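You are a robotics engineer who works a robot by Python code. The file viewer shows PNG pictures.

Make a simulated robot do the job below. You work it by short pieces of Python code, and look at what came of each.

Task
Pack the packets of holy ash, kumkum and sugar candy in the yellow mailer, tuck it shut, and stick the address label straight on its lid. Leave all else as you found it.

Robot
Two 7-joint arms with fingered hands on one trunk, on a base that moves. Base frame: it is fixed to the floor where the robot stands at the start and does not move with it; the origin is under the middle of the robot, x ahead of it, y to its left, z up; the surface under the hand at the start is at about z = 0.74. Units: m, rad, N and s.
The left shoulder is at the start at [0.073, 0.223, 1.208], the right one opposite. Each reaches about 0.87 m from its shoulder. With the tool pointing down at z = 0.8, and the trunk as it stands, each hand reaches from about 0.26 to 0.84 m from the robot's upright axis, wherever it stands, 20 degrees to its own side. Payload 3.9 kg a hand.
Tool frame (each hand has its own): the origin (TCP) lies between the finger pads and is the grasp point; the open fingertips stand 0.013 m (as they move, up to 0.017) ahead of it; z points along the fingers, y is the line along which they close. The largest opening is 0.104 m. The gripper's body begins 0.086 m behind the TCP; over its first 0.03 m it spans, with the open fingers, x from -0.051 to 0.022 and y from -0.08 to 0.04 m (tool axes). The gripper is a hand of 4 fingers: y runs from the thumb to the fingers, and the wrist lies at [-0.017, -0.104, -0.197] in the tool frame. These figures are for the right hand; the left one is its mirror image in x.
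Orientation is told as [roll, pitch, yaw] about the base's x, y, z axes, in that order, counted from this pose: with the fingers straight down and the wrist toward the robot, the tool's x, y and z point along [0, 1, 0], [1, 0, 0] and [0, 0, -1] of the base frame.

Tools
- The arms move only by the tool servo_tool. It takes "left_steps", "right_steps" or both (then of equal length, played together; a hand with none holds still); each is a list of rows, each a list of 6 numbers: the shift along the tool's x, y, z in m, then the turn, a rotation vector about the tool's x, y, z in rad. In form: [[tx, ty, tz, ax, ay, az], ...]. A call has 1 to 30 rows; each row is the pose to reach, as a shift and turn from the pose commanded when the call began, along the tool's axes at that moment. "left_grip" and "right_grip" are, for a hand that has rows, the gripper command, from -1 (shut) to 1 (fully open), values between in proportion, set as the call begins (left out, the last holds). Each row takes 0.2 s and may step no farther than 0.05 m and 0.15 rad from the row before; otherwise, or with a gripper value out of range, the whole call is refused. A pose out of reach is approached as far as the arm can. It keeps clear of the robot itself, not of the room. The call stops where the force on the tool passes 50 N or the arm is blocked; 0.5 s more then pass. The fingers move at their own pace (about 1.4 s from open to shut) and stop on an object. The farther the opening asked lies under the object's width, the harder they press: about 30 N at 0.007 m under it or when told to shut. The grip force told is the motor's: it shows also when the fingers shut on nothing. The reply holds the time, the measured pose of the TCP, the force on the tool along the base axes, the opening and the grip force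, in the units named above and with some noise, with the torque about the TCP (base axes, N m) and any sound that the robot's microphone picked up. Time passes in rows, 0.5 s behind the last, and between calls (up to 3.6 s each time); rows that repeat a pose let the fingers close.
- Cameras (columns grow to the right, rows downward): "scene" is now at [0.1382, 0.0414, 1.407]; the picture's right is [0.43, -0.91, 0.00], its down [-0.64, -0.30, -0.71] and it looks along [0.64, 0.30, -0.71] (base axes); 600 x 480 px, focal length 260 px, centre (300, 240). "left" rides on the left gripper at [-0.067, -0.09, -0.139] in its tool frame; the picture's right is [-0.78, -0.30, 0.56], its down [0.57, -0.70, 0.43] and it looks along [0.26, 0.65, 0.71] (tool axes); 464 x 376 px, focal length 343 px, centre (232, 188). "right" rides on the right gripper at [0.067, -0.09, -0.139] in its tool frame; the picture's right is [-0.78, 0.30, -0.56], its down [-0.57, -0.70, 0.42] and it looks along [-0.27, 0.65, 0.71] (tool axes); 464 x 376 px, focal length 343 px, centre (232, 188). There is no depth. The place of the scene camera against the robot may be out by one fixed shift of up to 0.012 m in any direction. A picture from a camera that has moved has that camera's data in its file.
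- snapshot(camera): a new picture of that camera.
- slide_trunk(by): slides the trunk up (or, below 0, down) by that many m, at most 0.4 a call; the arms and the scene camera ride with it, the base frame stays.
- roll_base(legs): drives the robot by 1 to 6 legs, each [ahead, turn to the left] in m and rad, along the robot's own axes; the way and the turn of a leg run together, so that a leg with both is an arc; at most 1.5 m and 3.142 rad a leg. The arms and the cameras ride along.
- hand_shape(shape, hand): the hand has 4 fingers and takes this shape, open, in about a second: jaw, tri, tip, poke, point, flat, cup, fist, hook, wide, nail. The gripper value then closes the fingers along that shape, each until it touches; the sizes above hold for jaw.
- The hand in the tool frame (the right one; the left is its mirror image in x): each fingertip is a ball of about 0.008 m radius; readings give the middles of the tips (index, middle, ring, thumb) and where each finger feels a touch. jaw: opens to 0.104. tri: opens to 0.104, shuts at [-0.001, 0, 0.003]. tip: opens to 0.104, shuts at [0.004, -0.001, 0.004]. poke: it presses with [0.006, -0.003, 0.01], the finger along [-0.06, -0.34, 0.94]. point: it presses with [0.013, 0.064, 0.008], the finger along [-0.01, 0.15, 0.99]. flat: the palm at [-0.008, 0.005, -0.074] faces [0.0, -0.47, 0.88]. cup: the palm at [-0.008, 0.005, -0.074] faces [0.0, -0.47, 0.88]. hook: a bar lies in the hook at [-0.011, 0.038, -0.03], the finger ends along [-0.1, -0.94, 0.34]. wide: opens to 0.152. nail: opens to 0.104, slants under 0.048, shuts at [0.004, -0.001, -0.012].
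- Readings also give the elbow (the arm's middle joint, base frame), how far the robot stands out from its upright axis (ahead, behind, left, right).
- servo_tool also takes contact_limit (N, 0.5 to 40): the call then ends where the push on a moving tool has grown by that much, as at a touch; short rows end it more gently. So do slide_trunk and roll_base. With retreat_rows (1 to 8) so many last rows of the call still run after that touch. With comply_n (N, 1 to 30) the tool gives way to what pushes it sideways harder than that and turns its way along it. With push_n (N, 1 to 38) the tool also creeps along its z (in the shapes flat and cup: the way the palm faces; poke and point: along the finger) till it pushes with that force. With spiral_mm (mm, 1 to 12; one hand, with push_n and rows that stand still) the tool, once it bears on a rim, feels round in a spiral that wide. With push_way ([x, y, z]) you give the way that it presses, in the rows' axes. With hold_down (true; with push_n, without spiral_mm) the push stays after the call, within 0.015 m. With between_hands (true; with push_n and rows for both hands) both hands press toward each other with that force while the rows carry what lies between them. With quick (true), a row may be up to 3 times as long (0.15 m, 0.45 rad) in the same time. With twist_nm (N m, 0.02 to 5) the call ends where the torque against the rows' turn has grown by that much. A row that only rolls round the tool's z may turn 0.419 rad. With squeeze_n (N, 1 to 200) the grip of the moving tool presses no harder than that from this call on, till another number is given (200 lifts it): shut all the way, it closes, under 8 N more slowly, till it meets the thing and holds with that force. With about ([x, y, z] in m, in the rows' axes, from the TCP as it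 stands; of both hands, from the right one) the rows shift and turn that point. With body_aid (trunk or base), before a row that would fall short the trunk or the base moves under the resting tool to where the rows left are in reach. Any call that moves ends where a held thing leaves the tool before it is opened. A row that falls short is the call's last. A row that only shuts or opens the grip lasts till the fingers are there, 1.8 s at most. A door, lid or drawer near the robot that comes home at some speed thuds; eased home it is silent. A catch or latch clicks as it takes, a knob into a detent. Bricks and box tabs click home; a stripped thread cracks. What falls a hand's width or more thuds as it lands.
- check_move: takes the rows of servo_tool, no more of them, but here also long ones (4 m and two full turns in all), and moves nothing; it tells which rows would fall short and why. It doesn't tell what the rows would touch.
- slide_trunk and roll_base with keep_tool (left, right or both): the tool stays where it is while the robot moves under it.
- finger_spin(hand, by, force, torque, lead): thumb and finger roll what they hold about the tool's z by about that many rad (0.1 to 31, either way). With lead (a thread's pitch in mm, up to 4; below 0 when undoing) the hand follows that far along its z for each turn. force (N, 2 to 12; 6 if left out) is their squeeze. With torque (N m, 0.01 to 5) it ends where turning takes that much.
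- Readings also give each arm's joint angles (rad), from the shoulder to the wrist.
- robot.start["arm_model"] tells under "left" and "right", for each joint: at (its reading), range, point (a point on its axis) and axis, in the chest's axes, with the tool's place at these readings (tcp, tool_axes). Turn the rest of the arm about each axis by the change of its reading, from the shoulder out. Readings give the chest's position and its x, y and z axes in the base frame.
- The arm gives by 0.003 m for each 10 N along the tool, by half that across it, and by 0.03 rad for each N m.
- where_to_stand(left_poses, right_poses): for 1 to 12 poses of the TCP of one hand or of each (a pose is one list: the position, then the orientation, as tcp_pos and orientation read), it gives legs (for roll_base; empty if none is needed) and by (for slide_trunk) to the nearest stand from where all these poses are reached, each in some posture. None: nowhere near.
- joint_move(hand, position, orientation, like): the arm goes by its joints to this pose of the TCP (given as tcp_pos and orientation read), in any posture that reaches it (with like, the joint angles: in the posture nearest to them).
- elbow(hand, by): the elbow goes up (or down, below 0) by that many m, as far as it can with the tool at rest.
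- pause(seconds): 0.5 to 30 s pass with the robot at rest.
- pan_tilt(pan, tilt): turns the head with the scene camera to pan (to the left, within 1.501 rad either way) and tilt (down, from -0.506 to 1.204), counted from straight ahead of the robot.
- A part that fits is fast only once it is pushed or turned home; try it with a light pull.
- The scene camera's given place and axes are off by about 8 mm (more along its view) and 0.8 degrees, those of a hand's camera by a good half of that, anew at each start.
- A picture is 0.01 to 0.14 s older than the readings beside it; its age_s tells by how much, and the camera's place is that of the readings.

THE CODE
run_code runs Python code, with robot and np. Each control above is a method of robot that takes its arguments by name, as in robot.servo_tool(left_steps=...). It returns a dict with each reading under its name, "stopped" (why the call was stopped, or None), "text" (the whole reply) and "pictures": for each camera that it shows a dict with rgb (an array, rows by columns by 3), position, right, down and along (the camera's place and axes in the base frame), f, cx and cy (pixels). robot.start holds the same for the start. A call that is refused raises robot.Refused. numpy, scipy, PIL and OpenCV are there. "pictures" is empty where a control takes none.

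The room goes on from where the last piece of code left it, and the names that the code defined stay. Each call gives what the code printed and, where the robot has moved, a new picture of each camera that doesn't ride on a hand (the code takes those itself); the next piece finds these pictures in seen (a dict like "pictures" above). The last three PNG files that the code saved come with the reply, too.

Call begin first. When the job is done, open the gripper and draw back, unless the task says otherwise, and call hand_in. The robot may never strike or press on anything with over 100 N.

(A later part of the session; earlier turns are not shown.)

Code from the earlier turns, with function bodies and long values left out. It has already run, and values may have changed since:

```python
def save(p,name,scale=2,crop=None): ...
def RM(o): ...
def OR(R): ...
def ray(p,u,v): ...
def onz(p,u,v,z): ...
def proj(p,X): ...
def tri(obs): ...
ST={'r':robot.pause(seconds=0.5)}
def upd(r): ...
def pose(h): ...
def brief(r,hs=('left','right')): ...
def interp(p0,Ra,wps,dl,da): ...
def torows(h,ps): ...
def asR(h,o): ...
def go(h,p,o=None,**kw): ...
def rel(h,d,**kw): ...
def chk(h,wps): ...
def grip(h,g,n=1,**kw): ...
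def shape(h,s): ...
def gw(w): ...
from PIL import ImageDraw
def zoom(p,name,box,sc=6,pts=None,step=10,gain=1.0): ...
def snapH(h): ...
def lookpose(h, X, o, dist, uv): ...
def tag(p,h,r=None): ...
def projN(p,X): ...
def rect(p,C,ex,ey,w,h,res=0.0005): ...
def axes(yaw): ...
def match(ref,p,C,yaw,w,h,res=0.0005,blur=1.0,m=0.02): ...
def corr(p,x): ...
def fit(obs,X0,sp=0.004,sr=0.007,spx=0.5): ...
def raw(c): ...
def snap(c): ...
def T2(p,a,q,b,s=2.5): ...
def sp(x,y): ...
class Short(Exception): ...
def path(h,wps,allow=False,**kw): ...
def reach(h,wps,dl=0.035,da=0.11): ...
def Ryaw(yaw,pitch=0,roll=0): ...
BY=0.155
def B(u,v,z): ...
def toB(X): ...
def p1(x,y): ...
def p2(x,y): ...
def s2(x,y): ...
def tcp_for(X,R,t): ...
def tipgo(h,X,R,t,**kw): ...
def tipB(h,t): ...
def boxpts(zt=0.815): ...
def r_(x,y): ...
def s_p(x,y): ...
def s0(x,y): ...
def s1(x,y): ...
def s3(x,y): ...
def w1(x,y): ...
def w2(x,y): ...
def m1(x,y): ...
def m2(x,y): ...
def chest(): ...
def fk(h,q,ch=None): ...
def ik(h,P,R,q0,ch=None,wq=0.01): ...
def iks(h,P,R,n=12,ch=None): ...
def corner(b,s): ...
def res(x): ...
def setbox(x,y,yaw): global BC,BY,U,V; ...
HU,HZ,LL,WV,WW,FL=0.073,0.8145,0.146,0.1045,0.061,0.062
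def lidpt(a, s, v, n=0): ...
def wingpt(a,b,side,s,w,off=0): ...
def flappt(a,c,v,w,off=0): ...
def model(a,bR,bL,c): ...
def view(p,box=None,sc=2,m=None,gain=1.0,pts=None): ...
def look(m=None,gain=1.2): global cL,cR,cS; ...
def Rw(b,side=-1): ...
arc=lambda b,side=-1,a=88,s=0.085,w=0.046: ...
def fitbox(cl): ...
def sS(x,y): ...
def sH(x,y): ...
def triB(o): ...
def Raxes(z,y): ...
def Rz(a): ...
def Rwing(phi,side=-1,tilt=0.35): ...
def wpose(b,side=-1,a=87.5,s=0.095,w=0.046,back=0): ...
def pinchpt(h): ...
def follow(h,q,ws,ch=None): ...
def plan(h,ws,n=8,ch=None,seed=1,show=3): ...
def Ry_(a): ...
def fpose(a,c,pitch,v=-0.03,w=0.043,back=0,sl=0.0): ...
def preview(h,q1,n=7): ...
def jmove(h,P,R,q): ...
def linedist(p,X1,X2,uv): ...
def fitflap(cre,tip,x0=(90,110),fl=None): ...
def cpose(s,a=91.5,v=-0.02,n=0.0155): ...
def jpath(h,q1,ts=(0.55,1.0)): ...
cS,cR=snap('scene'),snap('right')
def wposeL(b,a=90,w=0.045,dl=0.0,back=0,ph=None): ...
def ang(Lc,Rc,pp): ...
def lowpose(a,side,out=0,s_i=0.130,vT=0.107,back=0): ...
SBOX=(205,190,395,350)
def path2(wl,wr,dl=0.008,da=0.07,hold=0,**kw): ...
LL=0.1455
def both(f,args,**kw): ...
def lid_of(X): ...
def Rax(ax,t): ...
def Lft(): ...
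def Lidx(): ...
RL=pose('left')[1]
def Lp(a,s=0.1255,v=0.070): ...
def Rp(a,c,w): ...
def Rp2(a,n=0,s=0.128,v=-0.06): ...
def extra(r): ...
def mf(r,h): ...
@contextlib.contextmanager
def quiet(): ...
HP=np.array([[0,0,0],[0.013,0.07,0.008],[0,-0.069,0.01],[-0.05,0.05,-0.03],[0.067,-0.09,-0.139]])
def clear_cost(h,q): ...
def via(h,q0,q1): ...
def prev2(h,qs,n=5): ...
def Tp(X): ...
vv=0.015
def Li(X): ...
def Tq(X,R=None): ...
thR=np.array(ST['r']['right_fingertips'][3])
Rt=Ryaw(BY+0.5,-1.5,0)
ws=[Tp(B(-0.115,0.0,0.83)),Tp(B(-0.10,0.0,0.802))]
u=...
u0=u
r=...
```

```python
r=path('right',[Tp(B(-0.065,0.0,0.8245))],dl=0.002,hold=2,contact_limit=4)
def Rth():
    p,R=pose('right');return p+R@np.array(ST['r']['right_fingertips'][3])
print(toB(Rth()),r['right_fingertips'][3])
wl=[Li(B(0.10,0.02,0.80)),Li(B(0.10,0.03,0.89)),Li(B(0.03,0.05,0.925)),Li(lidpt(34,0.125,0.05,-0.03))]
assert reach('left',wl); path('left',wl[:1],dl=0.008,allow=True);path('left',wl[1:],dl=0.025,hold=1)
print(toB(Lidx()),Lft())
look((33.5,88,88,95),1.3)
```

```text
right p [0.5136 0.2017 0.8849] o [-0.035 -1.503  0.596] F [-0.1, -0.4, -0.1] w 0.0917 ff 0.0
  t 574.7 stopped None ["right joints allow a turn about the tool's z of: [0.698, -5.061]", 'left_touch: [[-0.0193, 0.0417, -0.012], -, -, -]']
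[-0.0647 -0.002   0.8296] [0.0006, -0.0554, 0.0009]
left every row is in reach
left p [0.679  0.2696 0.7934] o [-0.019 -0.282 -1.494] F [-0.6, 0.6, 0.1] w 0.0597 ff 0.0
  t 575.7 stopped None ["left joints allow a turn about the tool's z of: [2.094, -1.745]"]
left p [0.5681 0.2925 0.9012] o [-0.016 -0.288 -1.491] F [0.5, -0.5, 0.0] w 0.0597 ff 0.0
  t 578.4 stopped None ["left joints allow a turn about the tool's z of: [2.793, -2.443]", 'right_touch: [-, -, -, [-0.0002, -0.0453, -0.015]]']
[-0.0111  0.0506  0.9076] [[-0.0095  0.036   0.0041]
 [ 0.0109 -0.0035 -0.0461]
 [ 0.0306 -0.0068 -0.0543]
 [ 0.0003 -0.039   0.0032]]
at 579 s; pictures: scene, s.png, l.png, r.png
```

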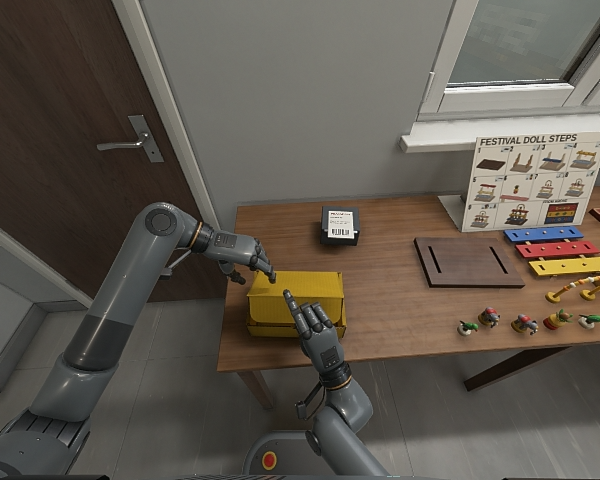

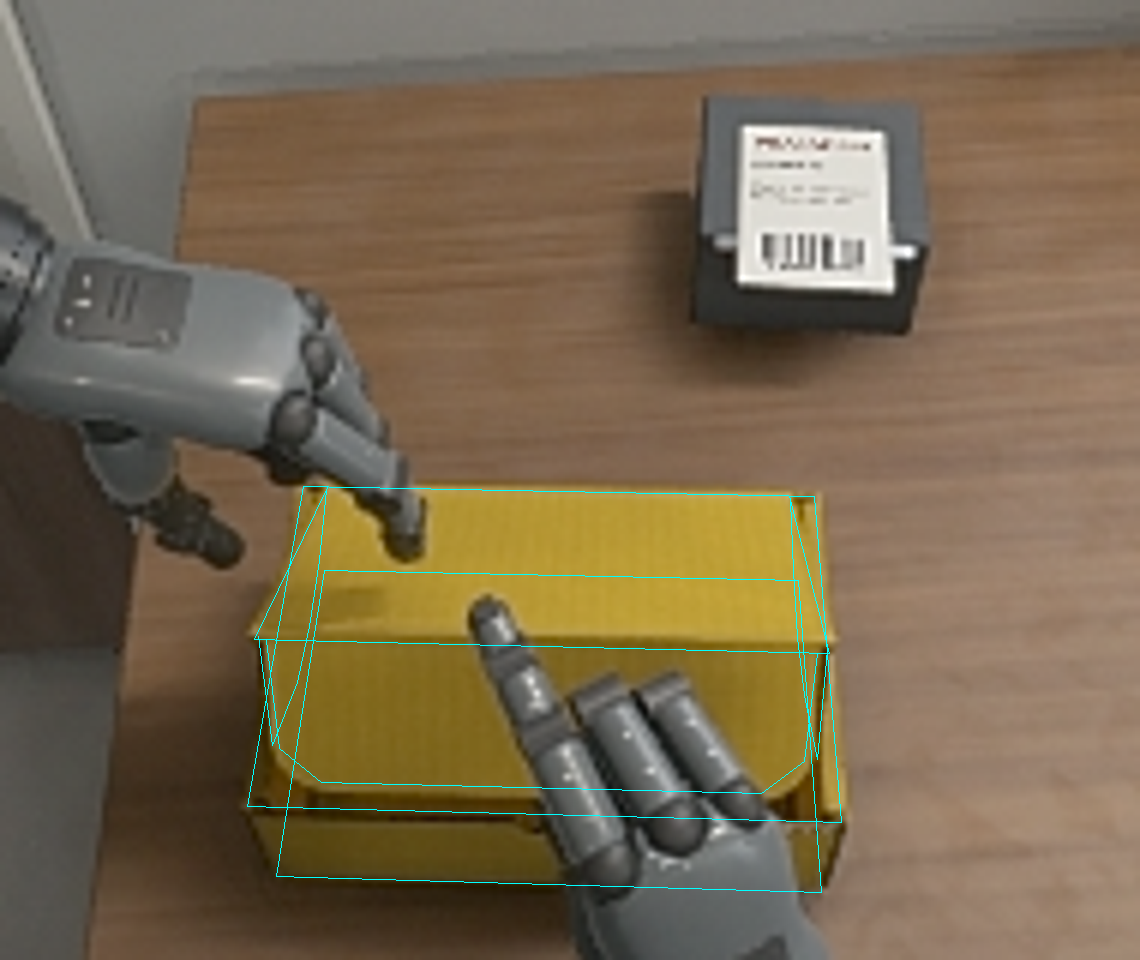

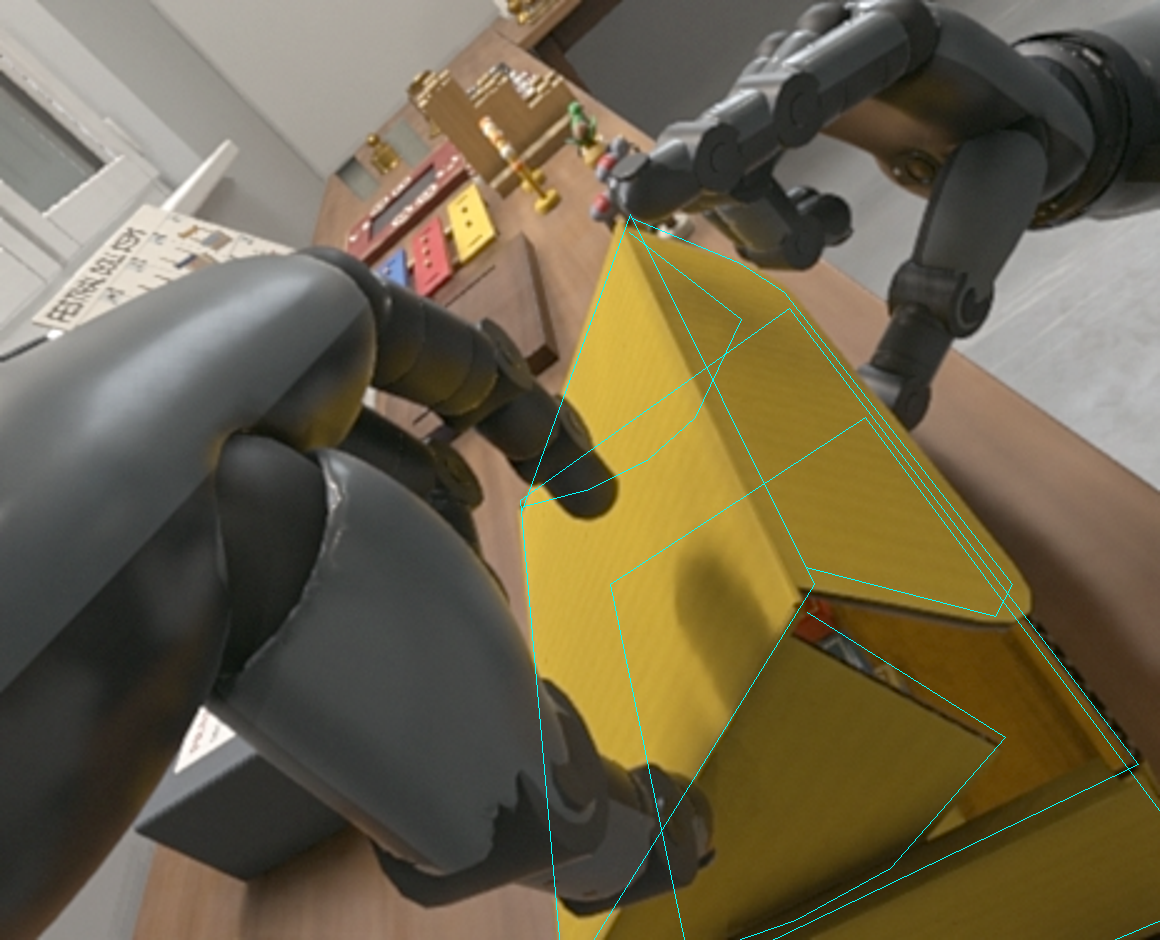

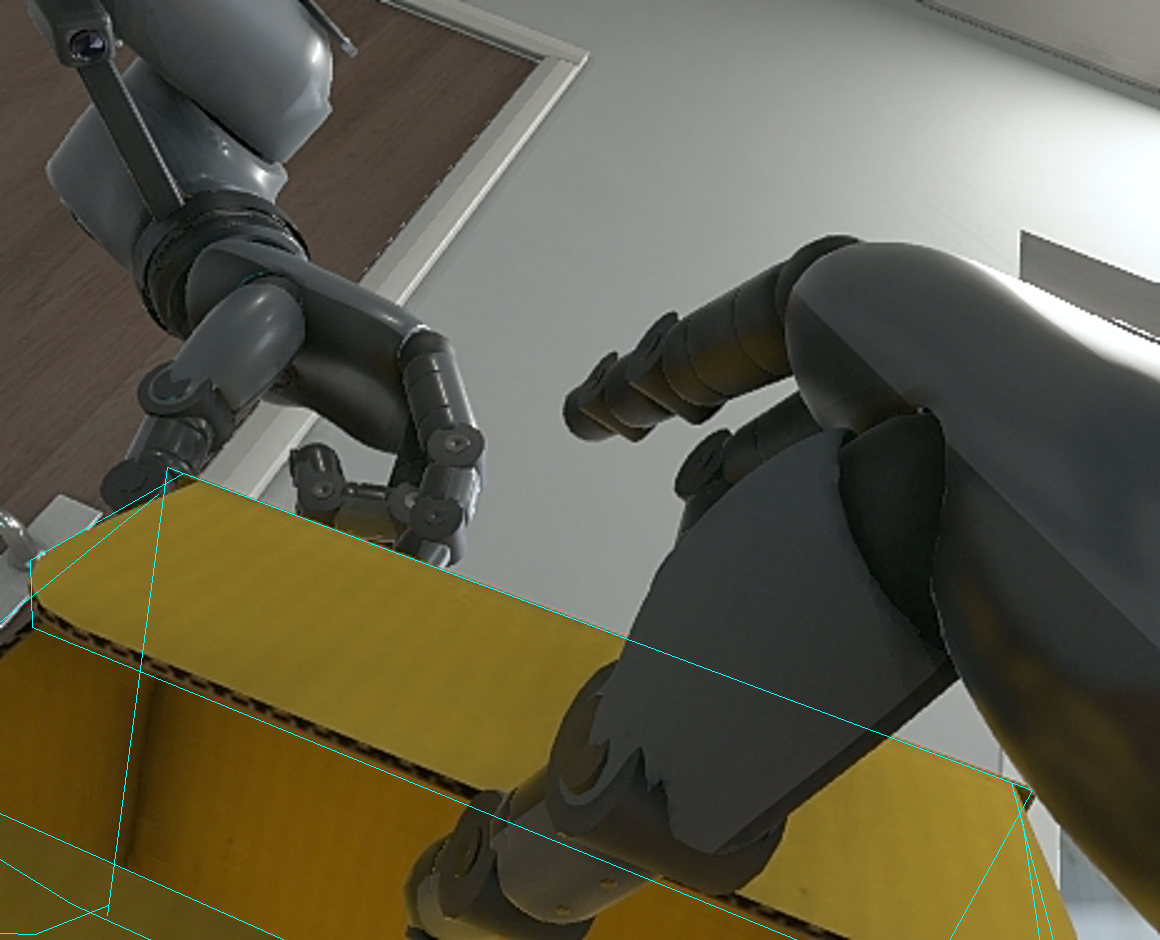

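```python
with quiet(): path('left',[Li(lidpt(34.3,0.125,0.05,-0.0135))],dl=0.006)
for n in np.arange(0.0125,0.007,-0.001):
    with quiet(): r=path('left',[Li(lidpt(34.3,0.125,0.05,-n))],dl=0.003,hold=1)
    if r.get('left_touch'): break
print(n,toB(Lidx()),lid_of(Lidx()),r.get('left_touch'),r.get('right_touch'))
p0,R0=pose('right');A0=34.3
def Fp(c,w=0.063): return (p0+flappt(A0,c,0,w,0)-flappt(A0,93,0,0.063,0),R0)
assert reach('right',[Fp(c) for c in (80,65,50,35,25)])
for c in (85,75,65,55):
    with quiet(): r=path('right',[Fp(c+5,0.062),Fp(c,0.0615)],dl=0.003,hold=3,allow=True)
    print(c,mf(r,'right'),r['left_contact_force'],r.get('right_touch'),r['right_fingertips'][3],r['left_fingertips'][0],r['stopped'])
    if r['stopped'] or not r.get('right_touch'): break
look((34.3,88,88,55),1.3)
```

```text
0.009499999999999998 [-0.0232  0.0503  0.8902] (np.float64(32.9479305200269), np.float64(0.1239344760954704)) [[-0.0154, 0.0383, 0.0121], None, None, None] [None, None, None, [-0.0012, -0.048, -0.0162]]
right every row is in reach
85 [0.34, 0.34, 0.05] [-1.1, 0.1, 0.0] None [0.0001, -0.06, 0.0009] [-0.0095, 0.036, 0.0041] None
at 589 s; pictures: scene, s.png, l.png, r.png
```

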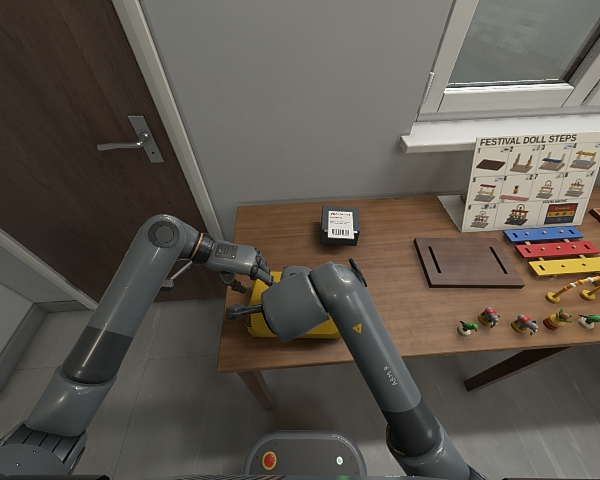

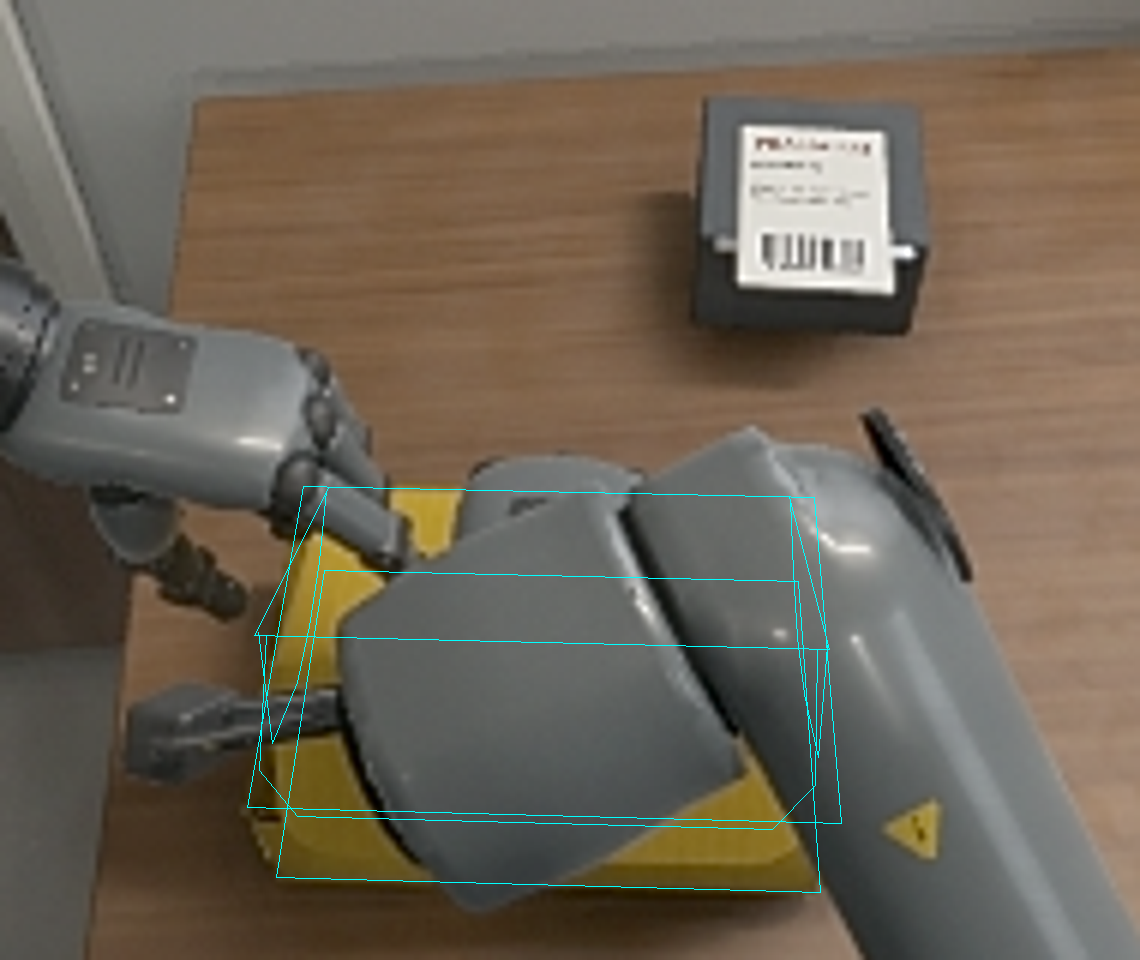

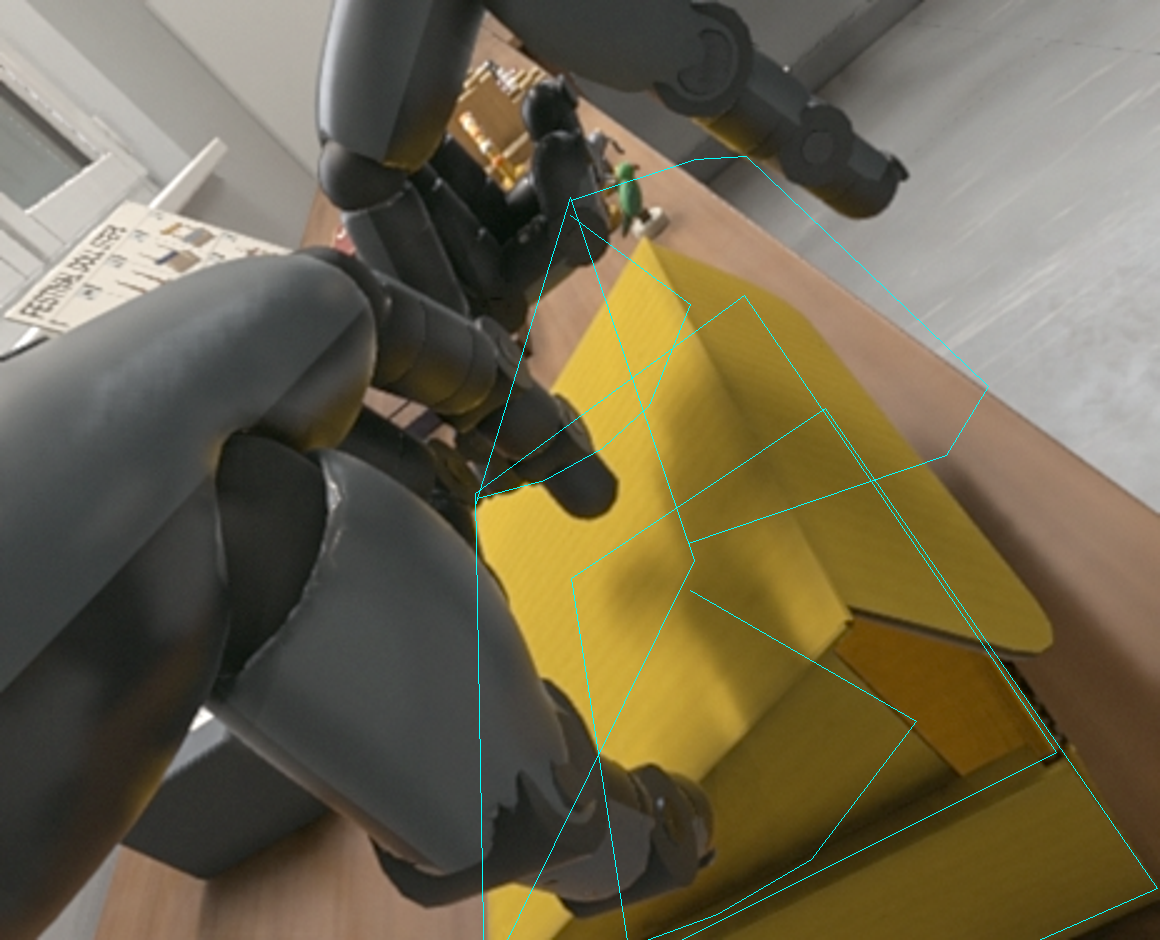

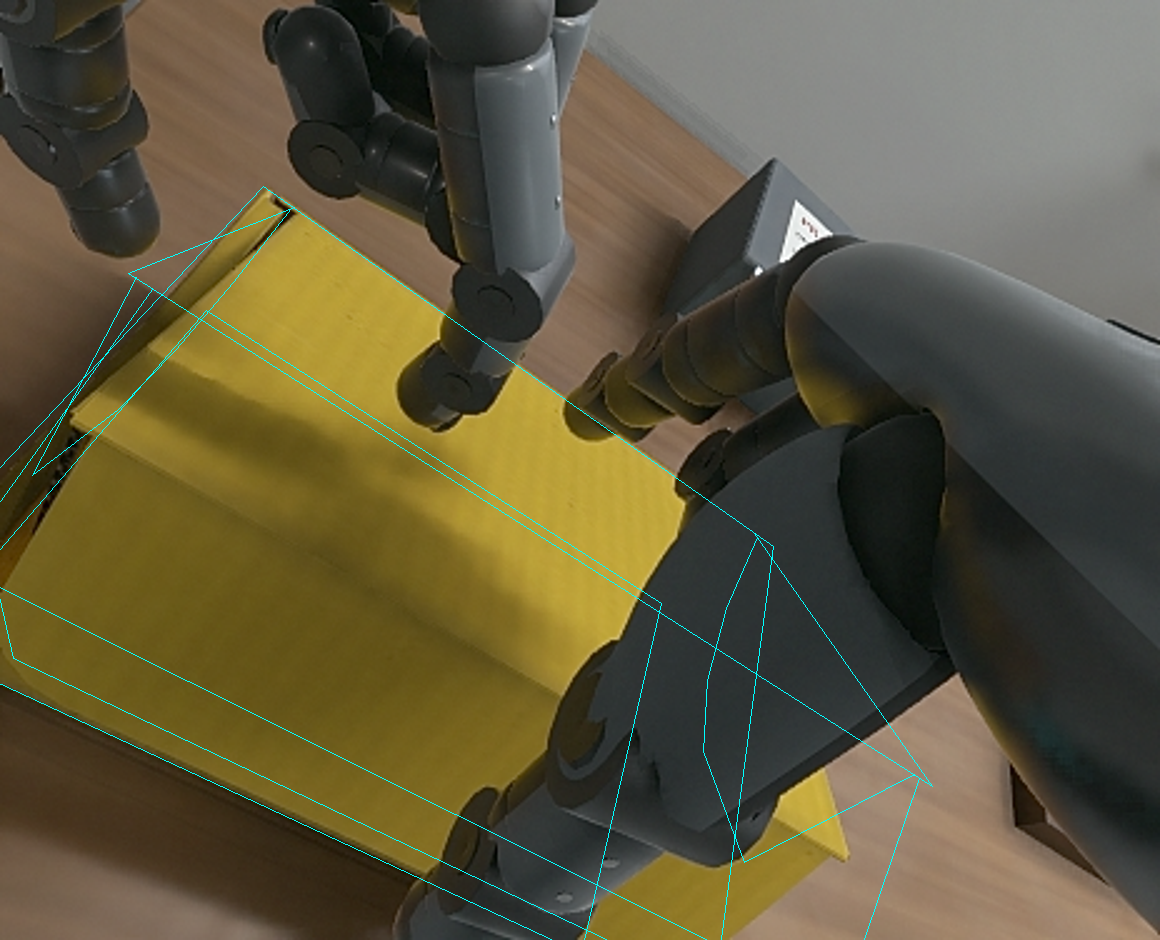

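```python
R0=np.array([[0,1,0],[1,0,0],[0,0,-1.]])
print(pose('right'),pose('left')[1]-RL)
look((15,88,88,75),1.3)
```

```text
(array([0.5196, 0.2057, 0.8905]), array([[ 0.002,  1.   , -0.001],
       [ 1.   , -0.002,  0.003],
       [ 0.003, -0.001, -1.   ]])) [[-0.     -0.0001  0.0022]
 [ 0.0005  0.0009 -0.0027]
 [ 0.0019  0.0029  0.0008]]
at 589 s; pictures: s.png, l.png, r.png
```

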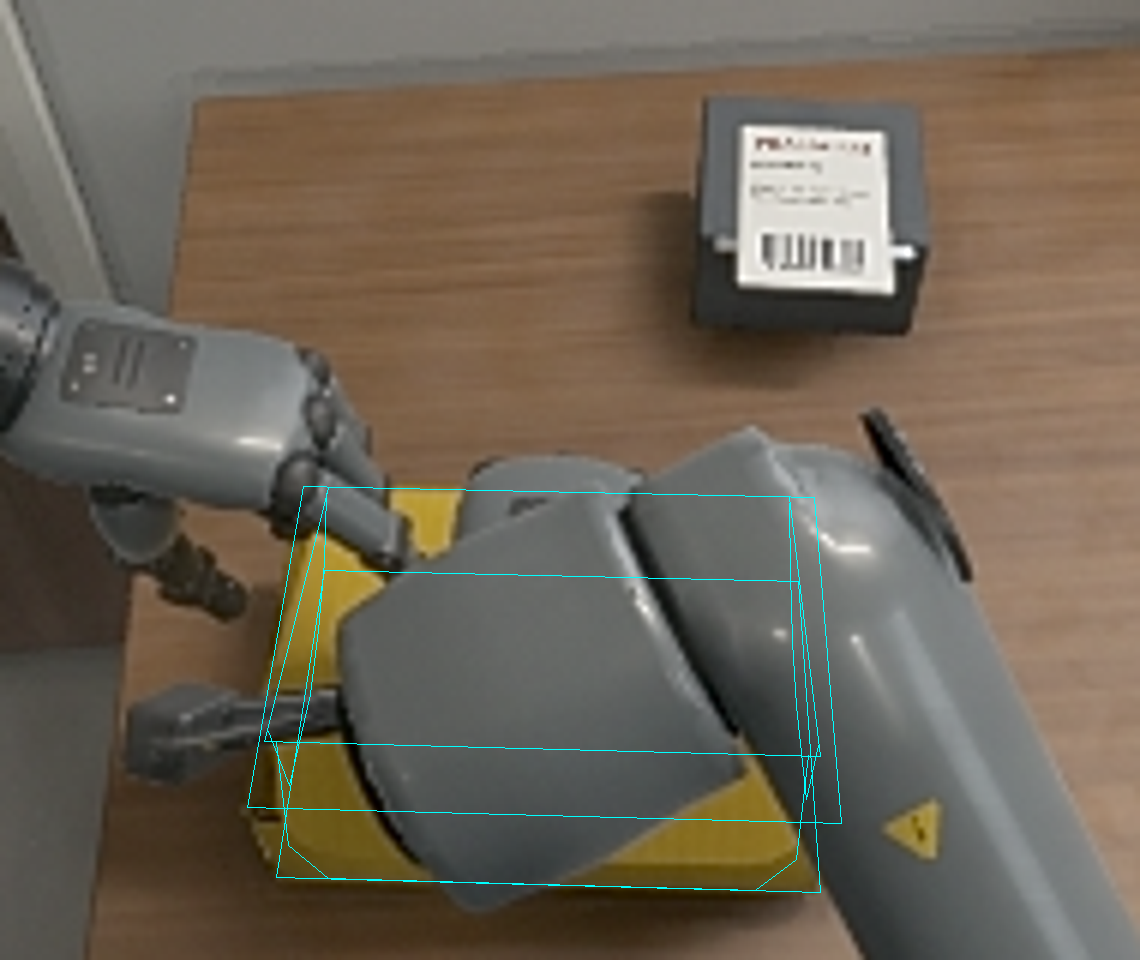

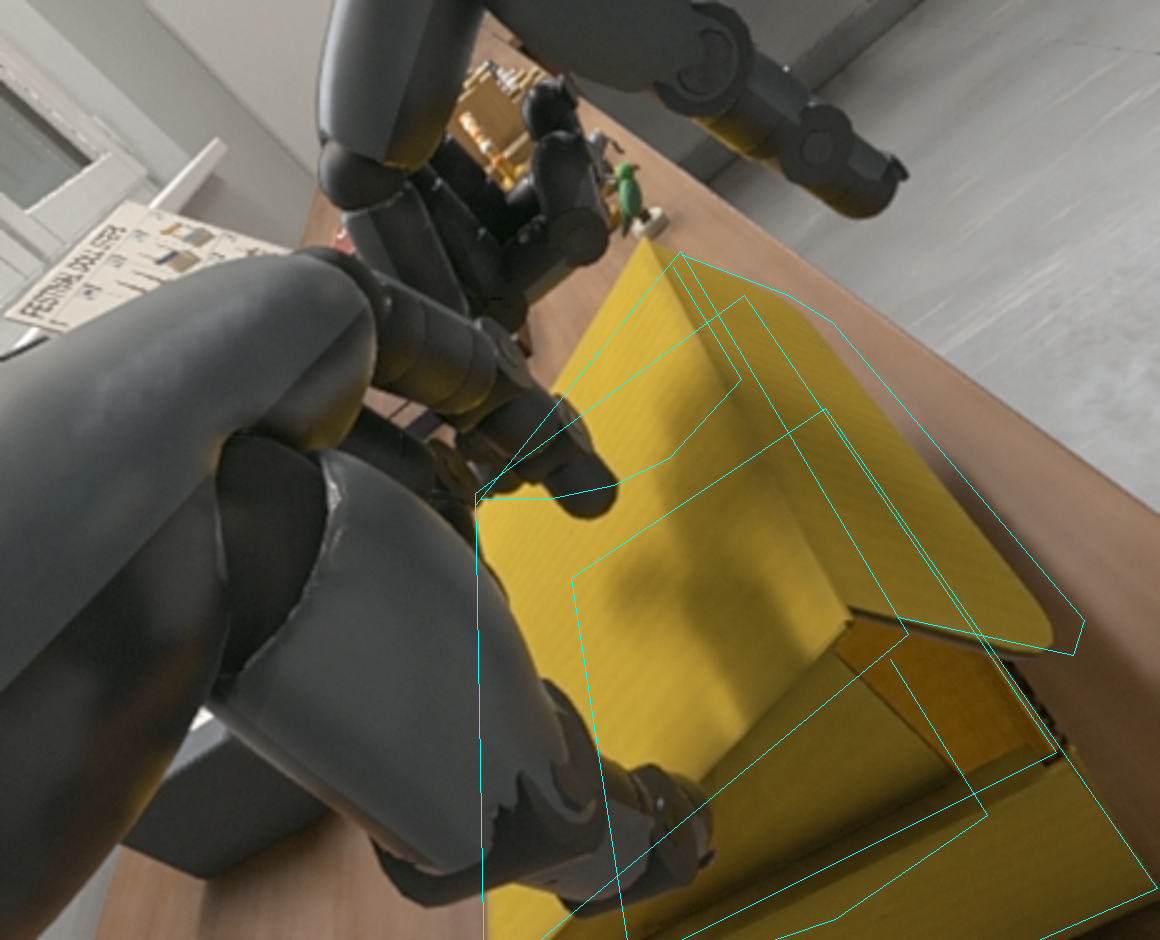

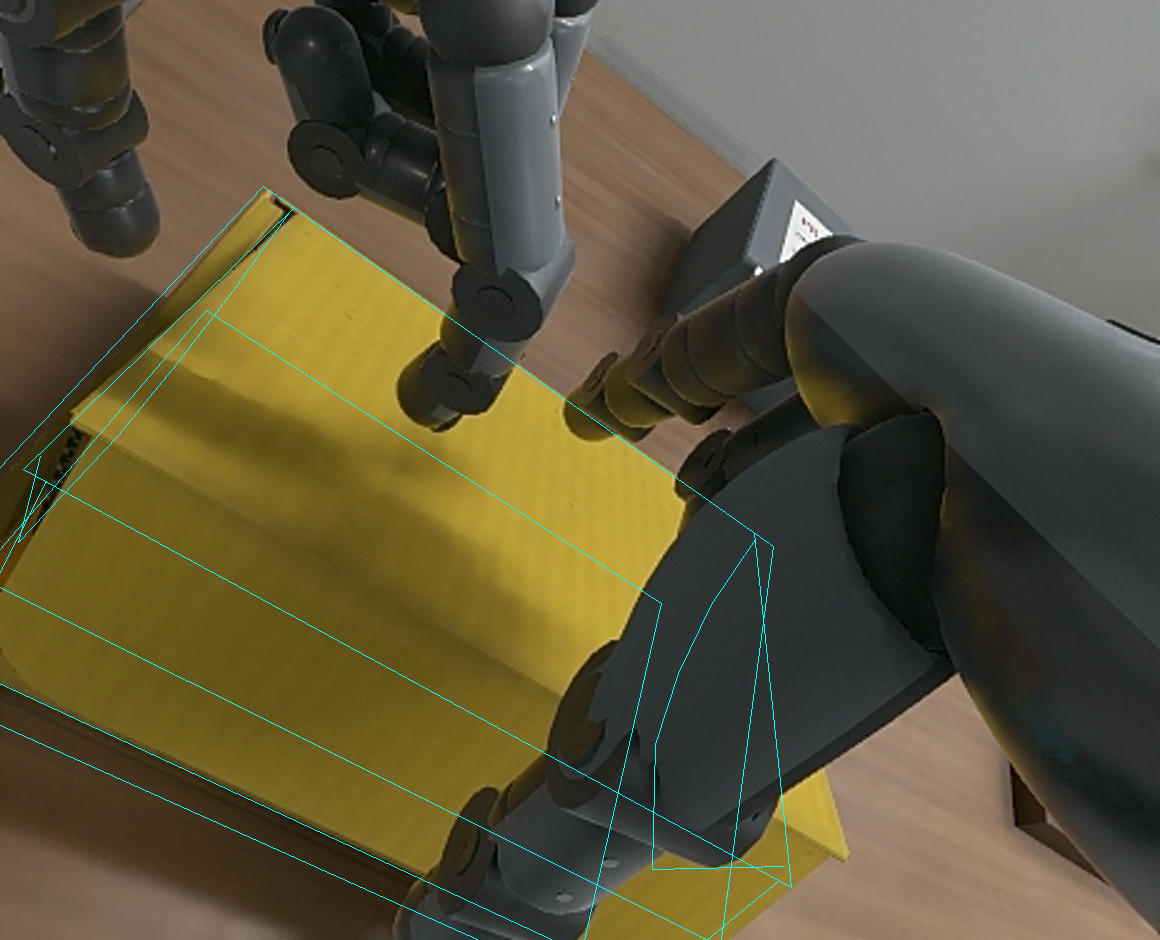

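```python
def edges(p,a,cs,box=None,sc=2.5,gain=1.4):
    box=box or (0,0,p['rgb'].shape[1],p['rgb'].shape[0])
    im=view(p,box,sc,None,gain);d=ImageDraw.Draw(im);f=lambda X:tuple((proj(p,X)-box[:2])*sc)
    d.line([f(lidpt(a,LL,v,-0.0015)) for v in(-WV,WV)],fill=(255,0,0))
    for c,col in zip(cs,[(0,255,255),(255,0,255),(0,255,0),(0,0,255),(255,255,255)]):
        d.line([f(flappt(a,c,v,0.064,0.0015)) for v in(-0.08,0.08)],fill=col)
    return im
edges(cL,20,(70,75,80,85,90)).save('l.png');edges(cR,20,(70,75,80,85,90)).save('r.png');edges(cS,20,(70,75,80,85,90),SBOX,6).save('s.png')
```

```text
at 589 s; pictures: l.png, r.png, s.png
```

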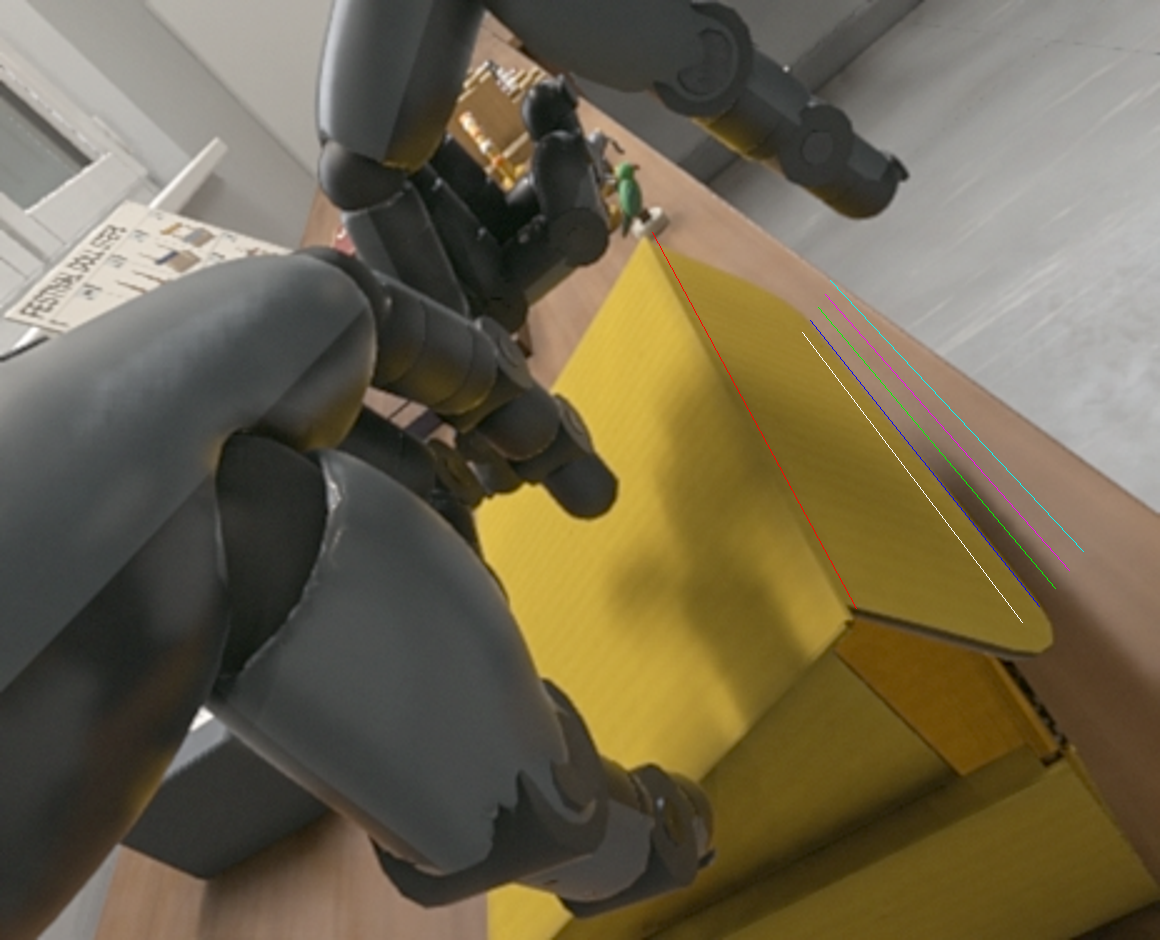

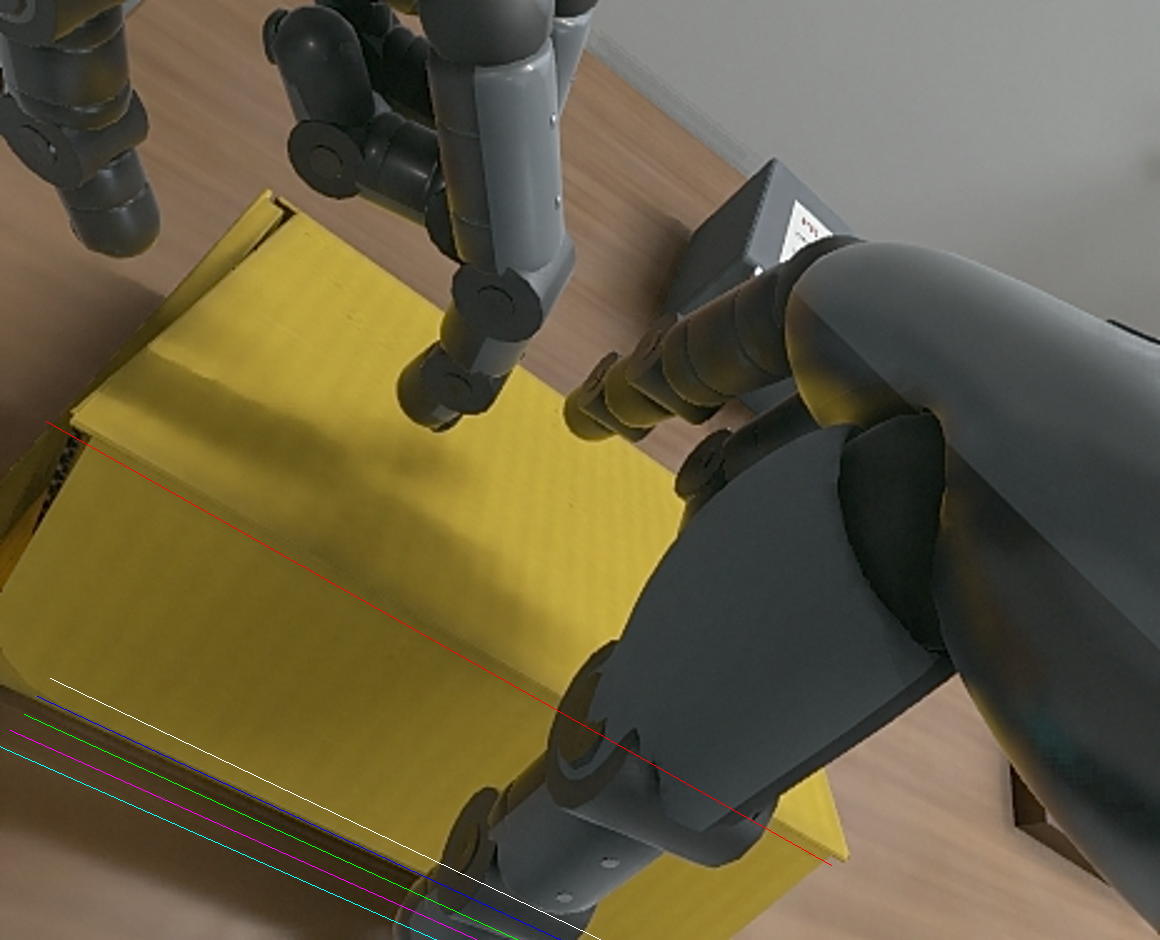

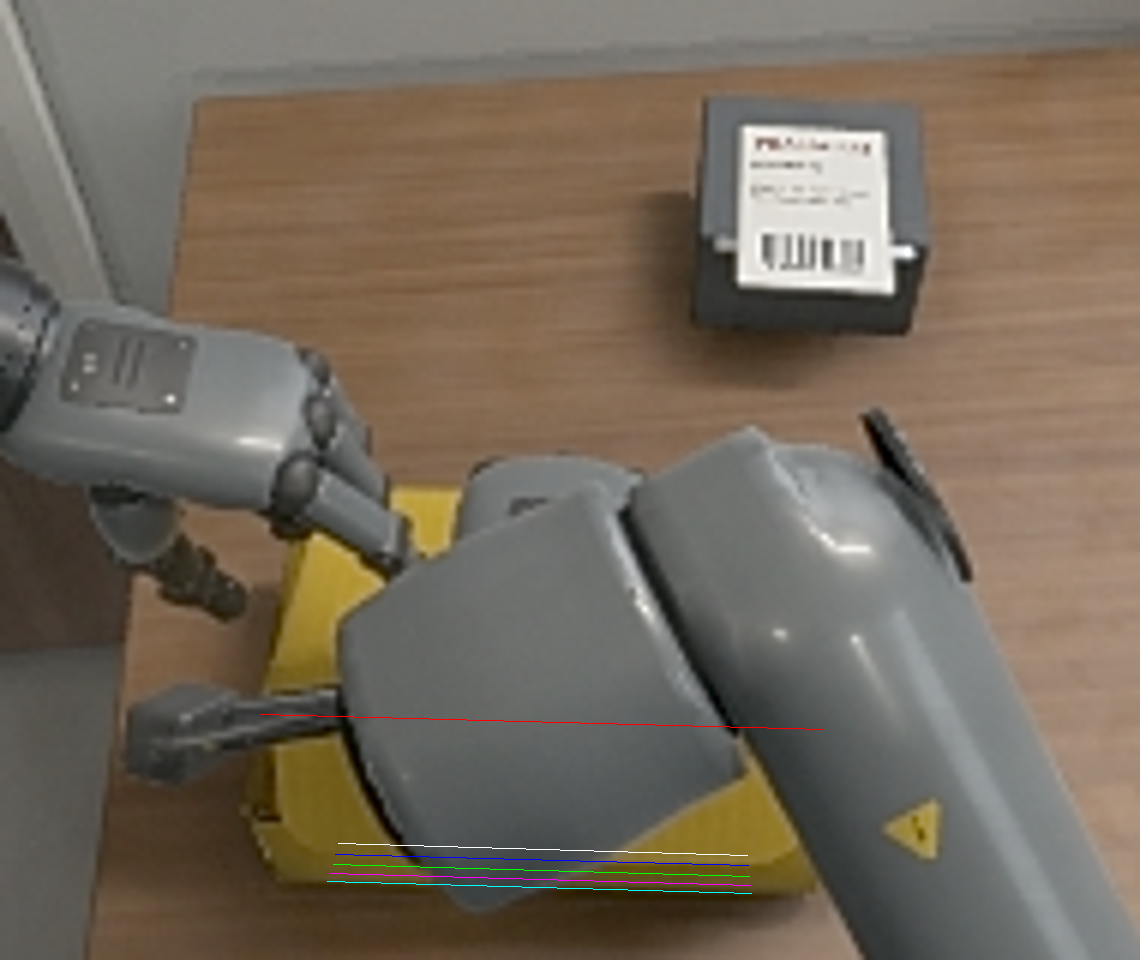

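```python
pr,Rr=pose('right')
ws=[(pr+np.array([0,-0.05,0.01]),Rr)]
if reach('right',ws): path('right',ws,dl=0.015)
pr,Rr=pose('right')
ws=[(B(-0.09,-0.08,0.91),Ryaw(BY+0.3,-0.7,0)),Tp(B(-0.15,-0.06,0.85)),Tp(B(-0.12,0.0,0.79))]
print(ST['r']['right_joint angles'])
print(reach('right',ws[:1]),reach('right',ws[:2]),reach('right',ws))
```

```text
right every row is in reach
right p [0.5185 0.1558 0.9006] o [0.006 0.002 0.   ] F [0.1, 0.1, -0.6] w 0.1036 ff 0.0
  t 590.3 stopped None ["right joints allow a turn about the tool's z of: [0.524, -0.175]"]
[-0.084, 0.101, -0.529, 2.403, 2.841, 1.723, -2.667]
right right hand would fall short: row 2, 3, 4 (row 2: joint 4, 5 at its end (1 is at the shoulder); short by 0.012 m and 0.192 rad; another posture of the arm reaches the last pose; with body_aid the robot looks for a place from which the rows are in reach)
right right hand would fall short: row 2, 3, 4, 5, 6, 7, 8 (row 2: joint 4, 5 at its end (1 is at the shoulder); short by 0.012 m and 0.192 rad; another posture of the arm reaches the last pose; with body_aid the robot looks for a place from which the rows are in reach)
right right hand would fall short: row 2, 3, 4, 5, 6, 7, 8, 9, 10 (row 2: joint 4, 5 at its end (1 is at the shoulder); short by 0.012 m and 0.192 rad; another posture of the arm reaches the last pose; with body_aid the robot looks for a place from which the rows are in reach)
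False False False
at 590 s; pictures: scene
```

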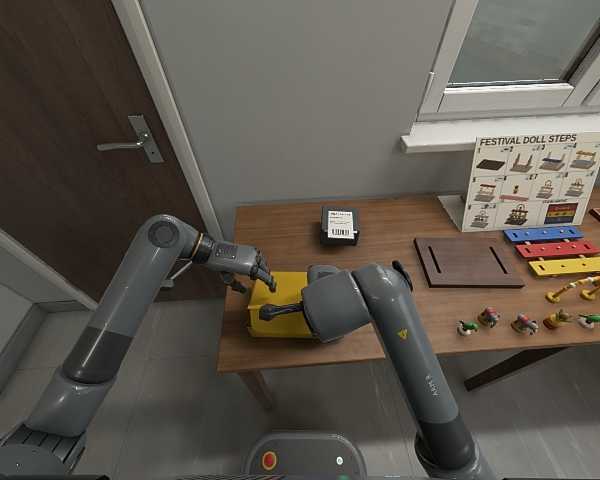

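```python
pr,Rr=pose('right');print(toB(pr))
for name,ws in {'a':[(B(-0.02,-0.03,0.95),Rr),(B(-0.02,-0.03,0.95),Rt),Tp(B(-0.15,-0.03,0.88))],
 'b':[(B(-0.04,-0.02,0.93),Ryaw(BY+0.15,-0.35,0)),(B(-0.06,-0.02,0.95),Ryaw(BY+0.3,-0.9,0)),(B(-0.09,-0.02,0.95),Rt)],
 'c':[(B(0.05,-0.05,0.93),Rr),(B(0.05,-0.05,0.94),Rt),Tp(B(-0.15,-0.03,0.88))],
 'd':[(B(0.0,-0.05,0.92),Ryaw(BY+0.5,0,0)),(B(0.0,-0.05,0.95),Rt),Tp(B(-0.15,-0.03,0.88))]}.items():
    print(name,reach('right',ws))
q0=np.array(ST['r']['right_joint angles'])
Pw=tcp_for(B(-0.14,-0.06,0.88),Rt,thR)
q1,e,mg=ik('right',Pw,Rt,np.array([-0.55,0.35,-0.8,1.8,-0.1,0.98,-0.14]));print(np.round(q1,2),e,mg)
preview('right',q1,9)
```

```text
[-0.0597 -0.0471  0.9006]
right every row is in reach
a True
right right hand would fall short: row 3, 4, 5, 6, 7, 8 (row 3: the arm would meet the robot's body; short by 0.003 m and 0.07 rad; another posture of the arm reaches the last pose; with body_aid the robot looks for a place from which the rows are in reach)
b False
right right hand would fall short: row 4, 5, 6, 7, 8, 9, 10, 11, 12 (row 4: the arm would meet the robot's body; short by 0.001 m and 0.157 rad; another posture of the arm reaches the last pose; with body_aid the robot looks for a place from which the rows are in reach)
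c False
right right hand would fall short: row 1, 2, 3, 4, 5, 6, 7, 8, 9 (row 1: joint 5, 7 at its end (1 is at the shoulder); short by 0.003 m and 0.035 rad; another posture of the arm reaches the last pose; with body_aid the robot looks for a place from which the rows are in reach)
d False
[-0.79  0.36 -0.75  2.06 -0.08  0.93 -0.17] 5.310002589772719e-05 0.3592549459796278
  tcp [-0.06 -0.05  0.9 ] elb [-0.38 -0.26  0.91] wr [-0.17 -0.06  1.1 ]
  tcp [-0.03 -0.11  0.87] elb [-0.41 -0.27  0.92] wr [-0.16 -0.06  1.04]
  tcp [-0.01 -0.18  0.86] elb [-0.44 -0.28  0.92] wr [-0.16 -0.07  0.99]
  tcp [-0.01 -0.23  0.88] elb [-0.46 -0.29  0.93] wr [-0.17 -0.09  0.94]
  tcp [-0.01 -0.26  0.92] elb [-0.49 -0.3   0.94] wr [-0.19 -0.12  0.91]
  tcp [-0.03 -0.24  0.95] elb [-0.52 -0.3   0.95] wr [-0.21 -0.14  0.88]
  tcp [-0.05 -0.2   0.97] elb [-0.54 -0.31  0.96] wr [-0.24 -0.16  0.86]
  tcp [-0.09 -0.13  0.97] elb [-0.56 -0.31  0.98] wr [-0.27 -0.17  0.85]
  tcp [-0.14 -0.06  0.94] elb [-0.59 -0.31  1.  ] wr [-0.31 -0.17  0.85]
at 590 s; pictures: scene
```

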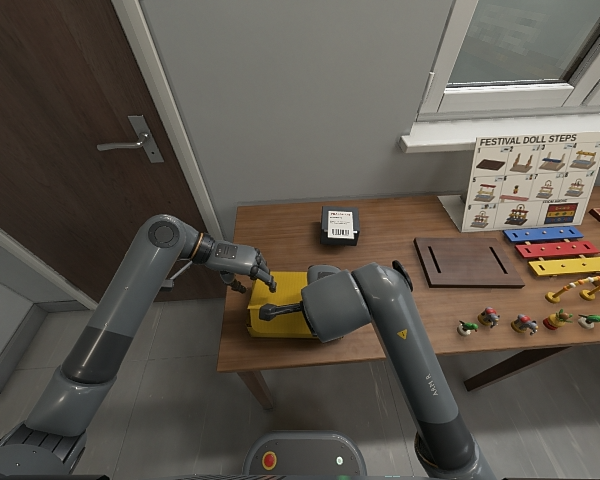

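```python
pr,Rr=pose('right')
path('right',[(B(-0.02,-0.03,0.95),Rr)],dl=0.02)
ws=[(B(-0.02,-0.03,0.95),Rt),Tp(B(-0.15,-0.03,0.88))]
assert reach('right',ws)
path('right',ws,dl=0.025,da=0.08)
print(ST['r']['right_joint angles'])
ws=[Tp(B(-0.13,0.0,0.80)),Tp(B(-0.10,0.0,0.785)),Tp(B(-0.086,0,0.79)),Tp(B(-0.07,0,0.83)),Tp(B(-0.095,0,0.89))]
print(reach('right',ws))
```

```text
right p [0.5572 0.1755 0.9503] o [ 0.006  0.005 -0.003] F [0.1, -0.3, 0.6] w 0.1036 ff 0.0
  t 591.5 stopped None ["right joints allow a turn about the tool's z of: [0.349, -0.175]"]
right right hand would fall short: row 7 (row 7: the arm would meet the robot's body; short by 0.0 m and 0.209 rad; another posture of the arm reaches the last pose; with body_aid the robot looks for a place from which the rows are in reach)
Traceback (most recent call last):
  File "code130", line 4, in <module>
    assert reach('right',ws)
           ~~~~~^^^^^^^^^^^^
AssertionError
at 591 s; pictures: scene
```

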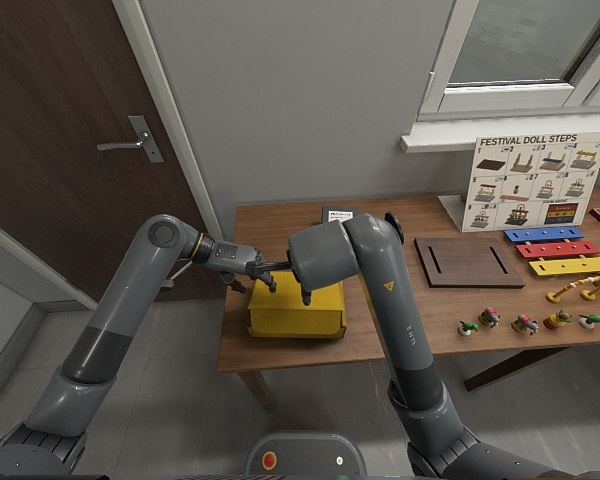

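```python
def prevfull(h,q1,n=11):
    q0=np.array(ST['r'][h+'_joint angles']);m=np.array([1 if h=='right' else -1,1,1])
    for t in np.linspace(0,1,n):
        p,Q,pts_=fk(h,q0+(q1-q0)*t);X=[np.round(toB(p+Q@(x*m)),2) for x in HP]
        print('tcp',X[0],'idx',X[1],'th',X[2],'cam',X[4],'wr',np.round(toB(pts_[5]),2))
Pw=tcp_for(B(-0.12,-0.08,0.91),Rt,thR)
q1,e,mg=ik('right',Pw,Rt,np.array([-0.55,0.35,-0.8,1.8,-0.1,0.98,-0.14]));print(np.round(q1,2),e,mg)
prevfull('right',q1)
```

```text
[-0.79  0.38 -0.69  2.16 -0.07  0.84 -0.11] 7.313622118837954e-05 0.34887044361406927
tcp [-0.02 -0.03  0.95] idx [ 0.05 -0.02  0.94] th [-0.09 -0.03  0.94] cam [-0.11  0.04  1.09] wr [-0.12 -0.04  1.15]
tcp [ 0.01 -0.09  0.92] idx [ 0.08 -0.11  0.92] th [-0.05 -0.06  0.9 ] cam [-0.06  0.02  1.05] wr [-0.11 -0.05  1.1 ]
tcp [ 0.03 -0.15  0.91] idx [ 0.09 -0.19  0.93] th [-0.01 -0.11  0.88] cam [-0.03 -0.02  1.01] wr [-0.11 -0.06  1.05]
tcp [ 0.03 -0.21  0.91] idx [ 0.08 -0.26  0.95] th [ 0.01 -0.17  0.87] cam [-0.02 -0.06  0.99] wr [-0.12 -0.08  1.01]
tcp [ 0.03 -0.25  0.94] idx [ 0.06 -0.3   0.99] th [ 0.02 -0.21  0.88] cam [-0.02 -0.09  0.97] wr [-0.13 -0.1   0.97]
tcp [ 0.02 -0.27  0.97] idx [ 0.03 -0.31  1.03] th [ 0.02 -0.24  0.9 ] cam [-0.05 -0.11  0.96] wr [-0.14 -0.12  0.94]
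tcp [ 0.   -0.27  0.99] idx [ 0.01 -0.29  1.06] th [ 0.02 -0.24  0.93] cam [-0.08 -0.11  0.95] wr [-0.17 -0.14  0.91]
tcp [-0.02 -0.23  1.01] idx [-0.02 -0.24  1.08] th [ 0.   -0.22  0.95] cam [-0.12 -0.11  0.94] wr [-0.19 -0.16  0.9 ]
tcp [-0.04 -0.19  1.02] idx [-0.04 -0.19  1.09] th [-0.02 -0.18  0.95] cam [-0.17 -0.1   0.92] wr [-0.22 -0.18  0.88]
tcp [-0.08 -0.13  1.  ] idx [-0.08 -0.12  1.07] th [-0.06 -0.12  0.93] cam [-0.22 -0.09  0.9 ] wr [-0.25 -0.19  0.88]
tcp [-0.12 -0.08  0.97] idx [-0.11 -0.06  1.04] th [-0.11 -0.08  0.9 ] cam [-0.28 -0.09  0.89] wr [-0.29 -0.19  0.88]
at 591 s; pictures: none, as the robot has not moved
```

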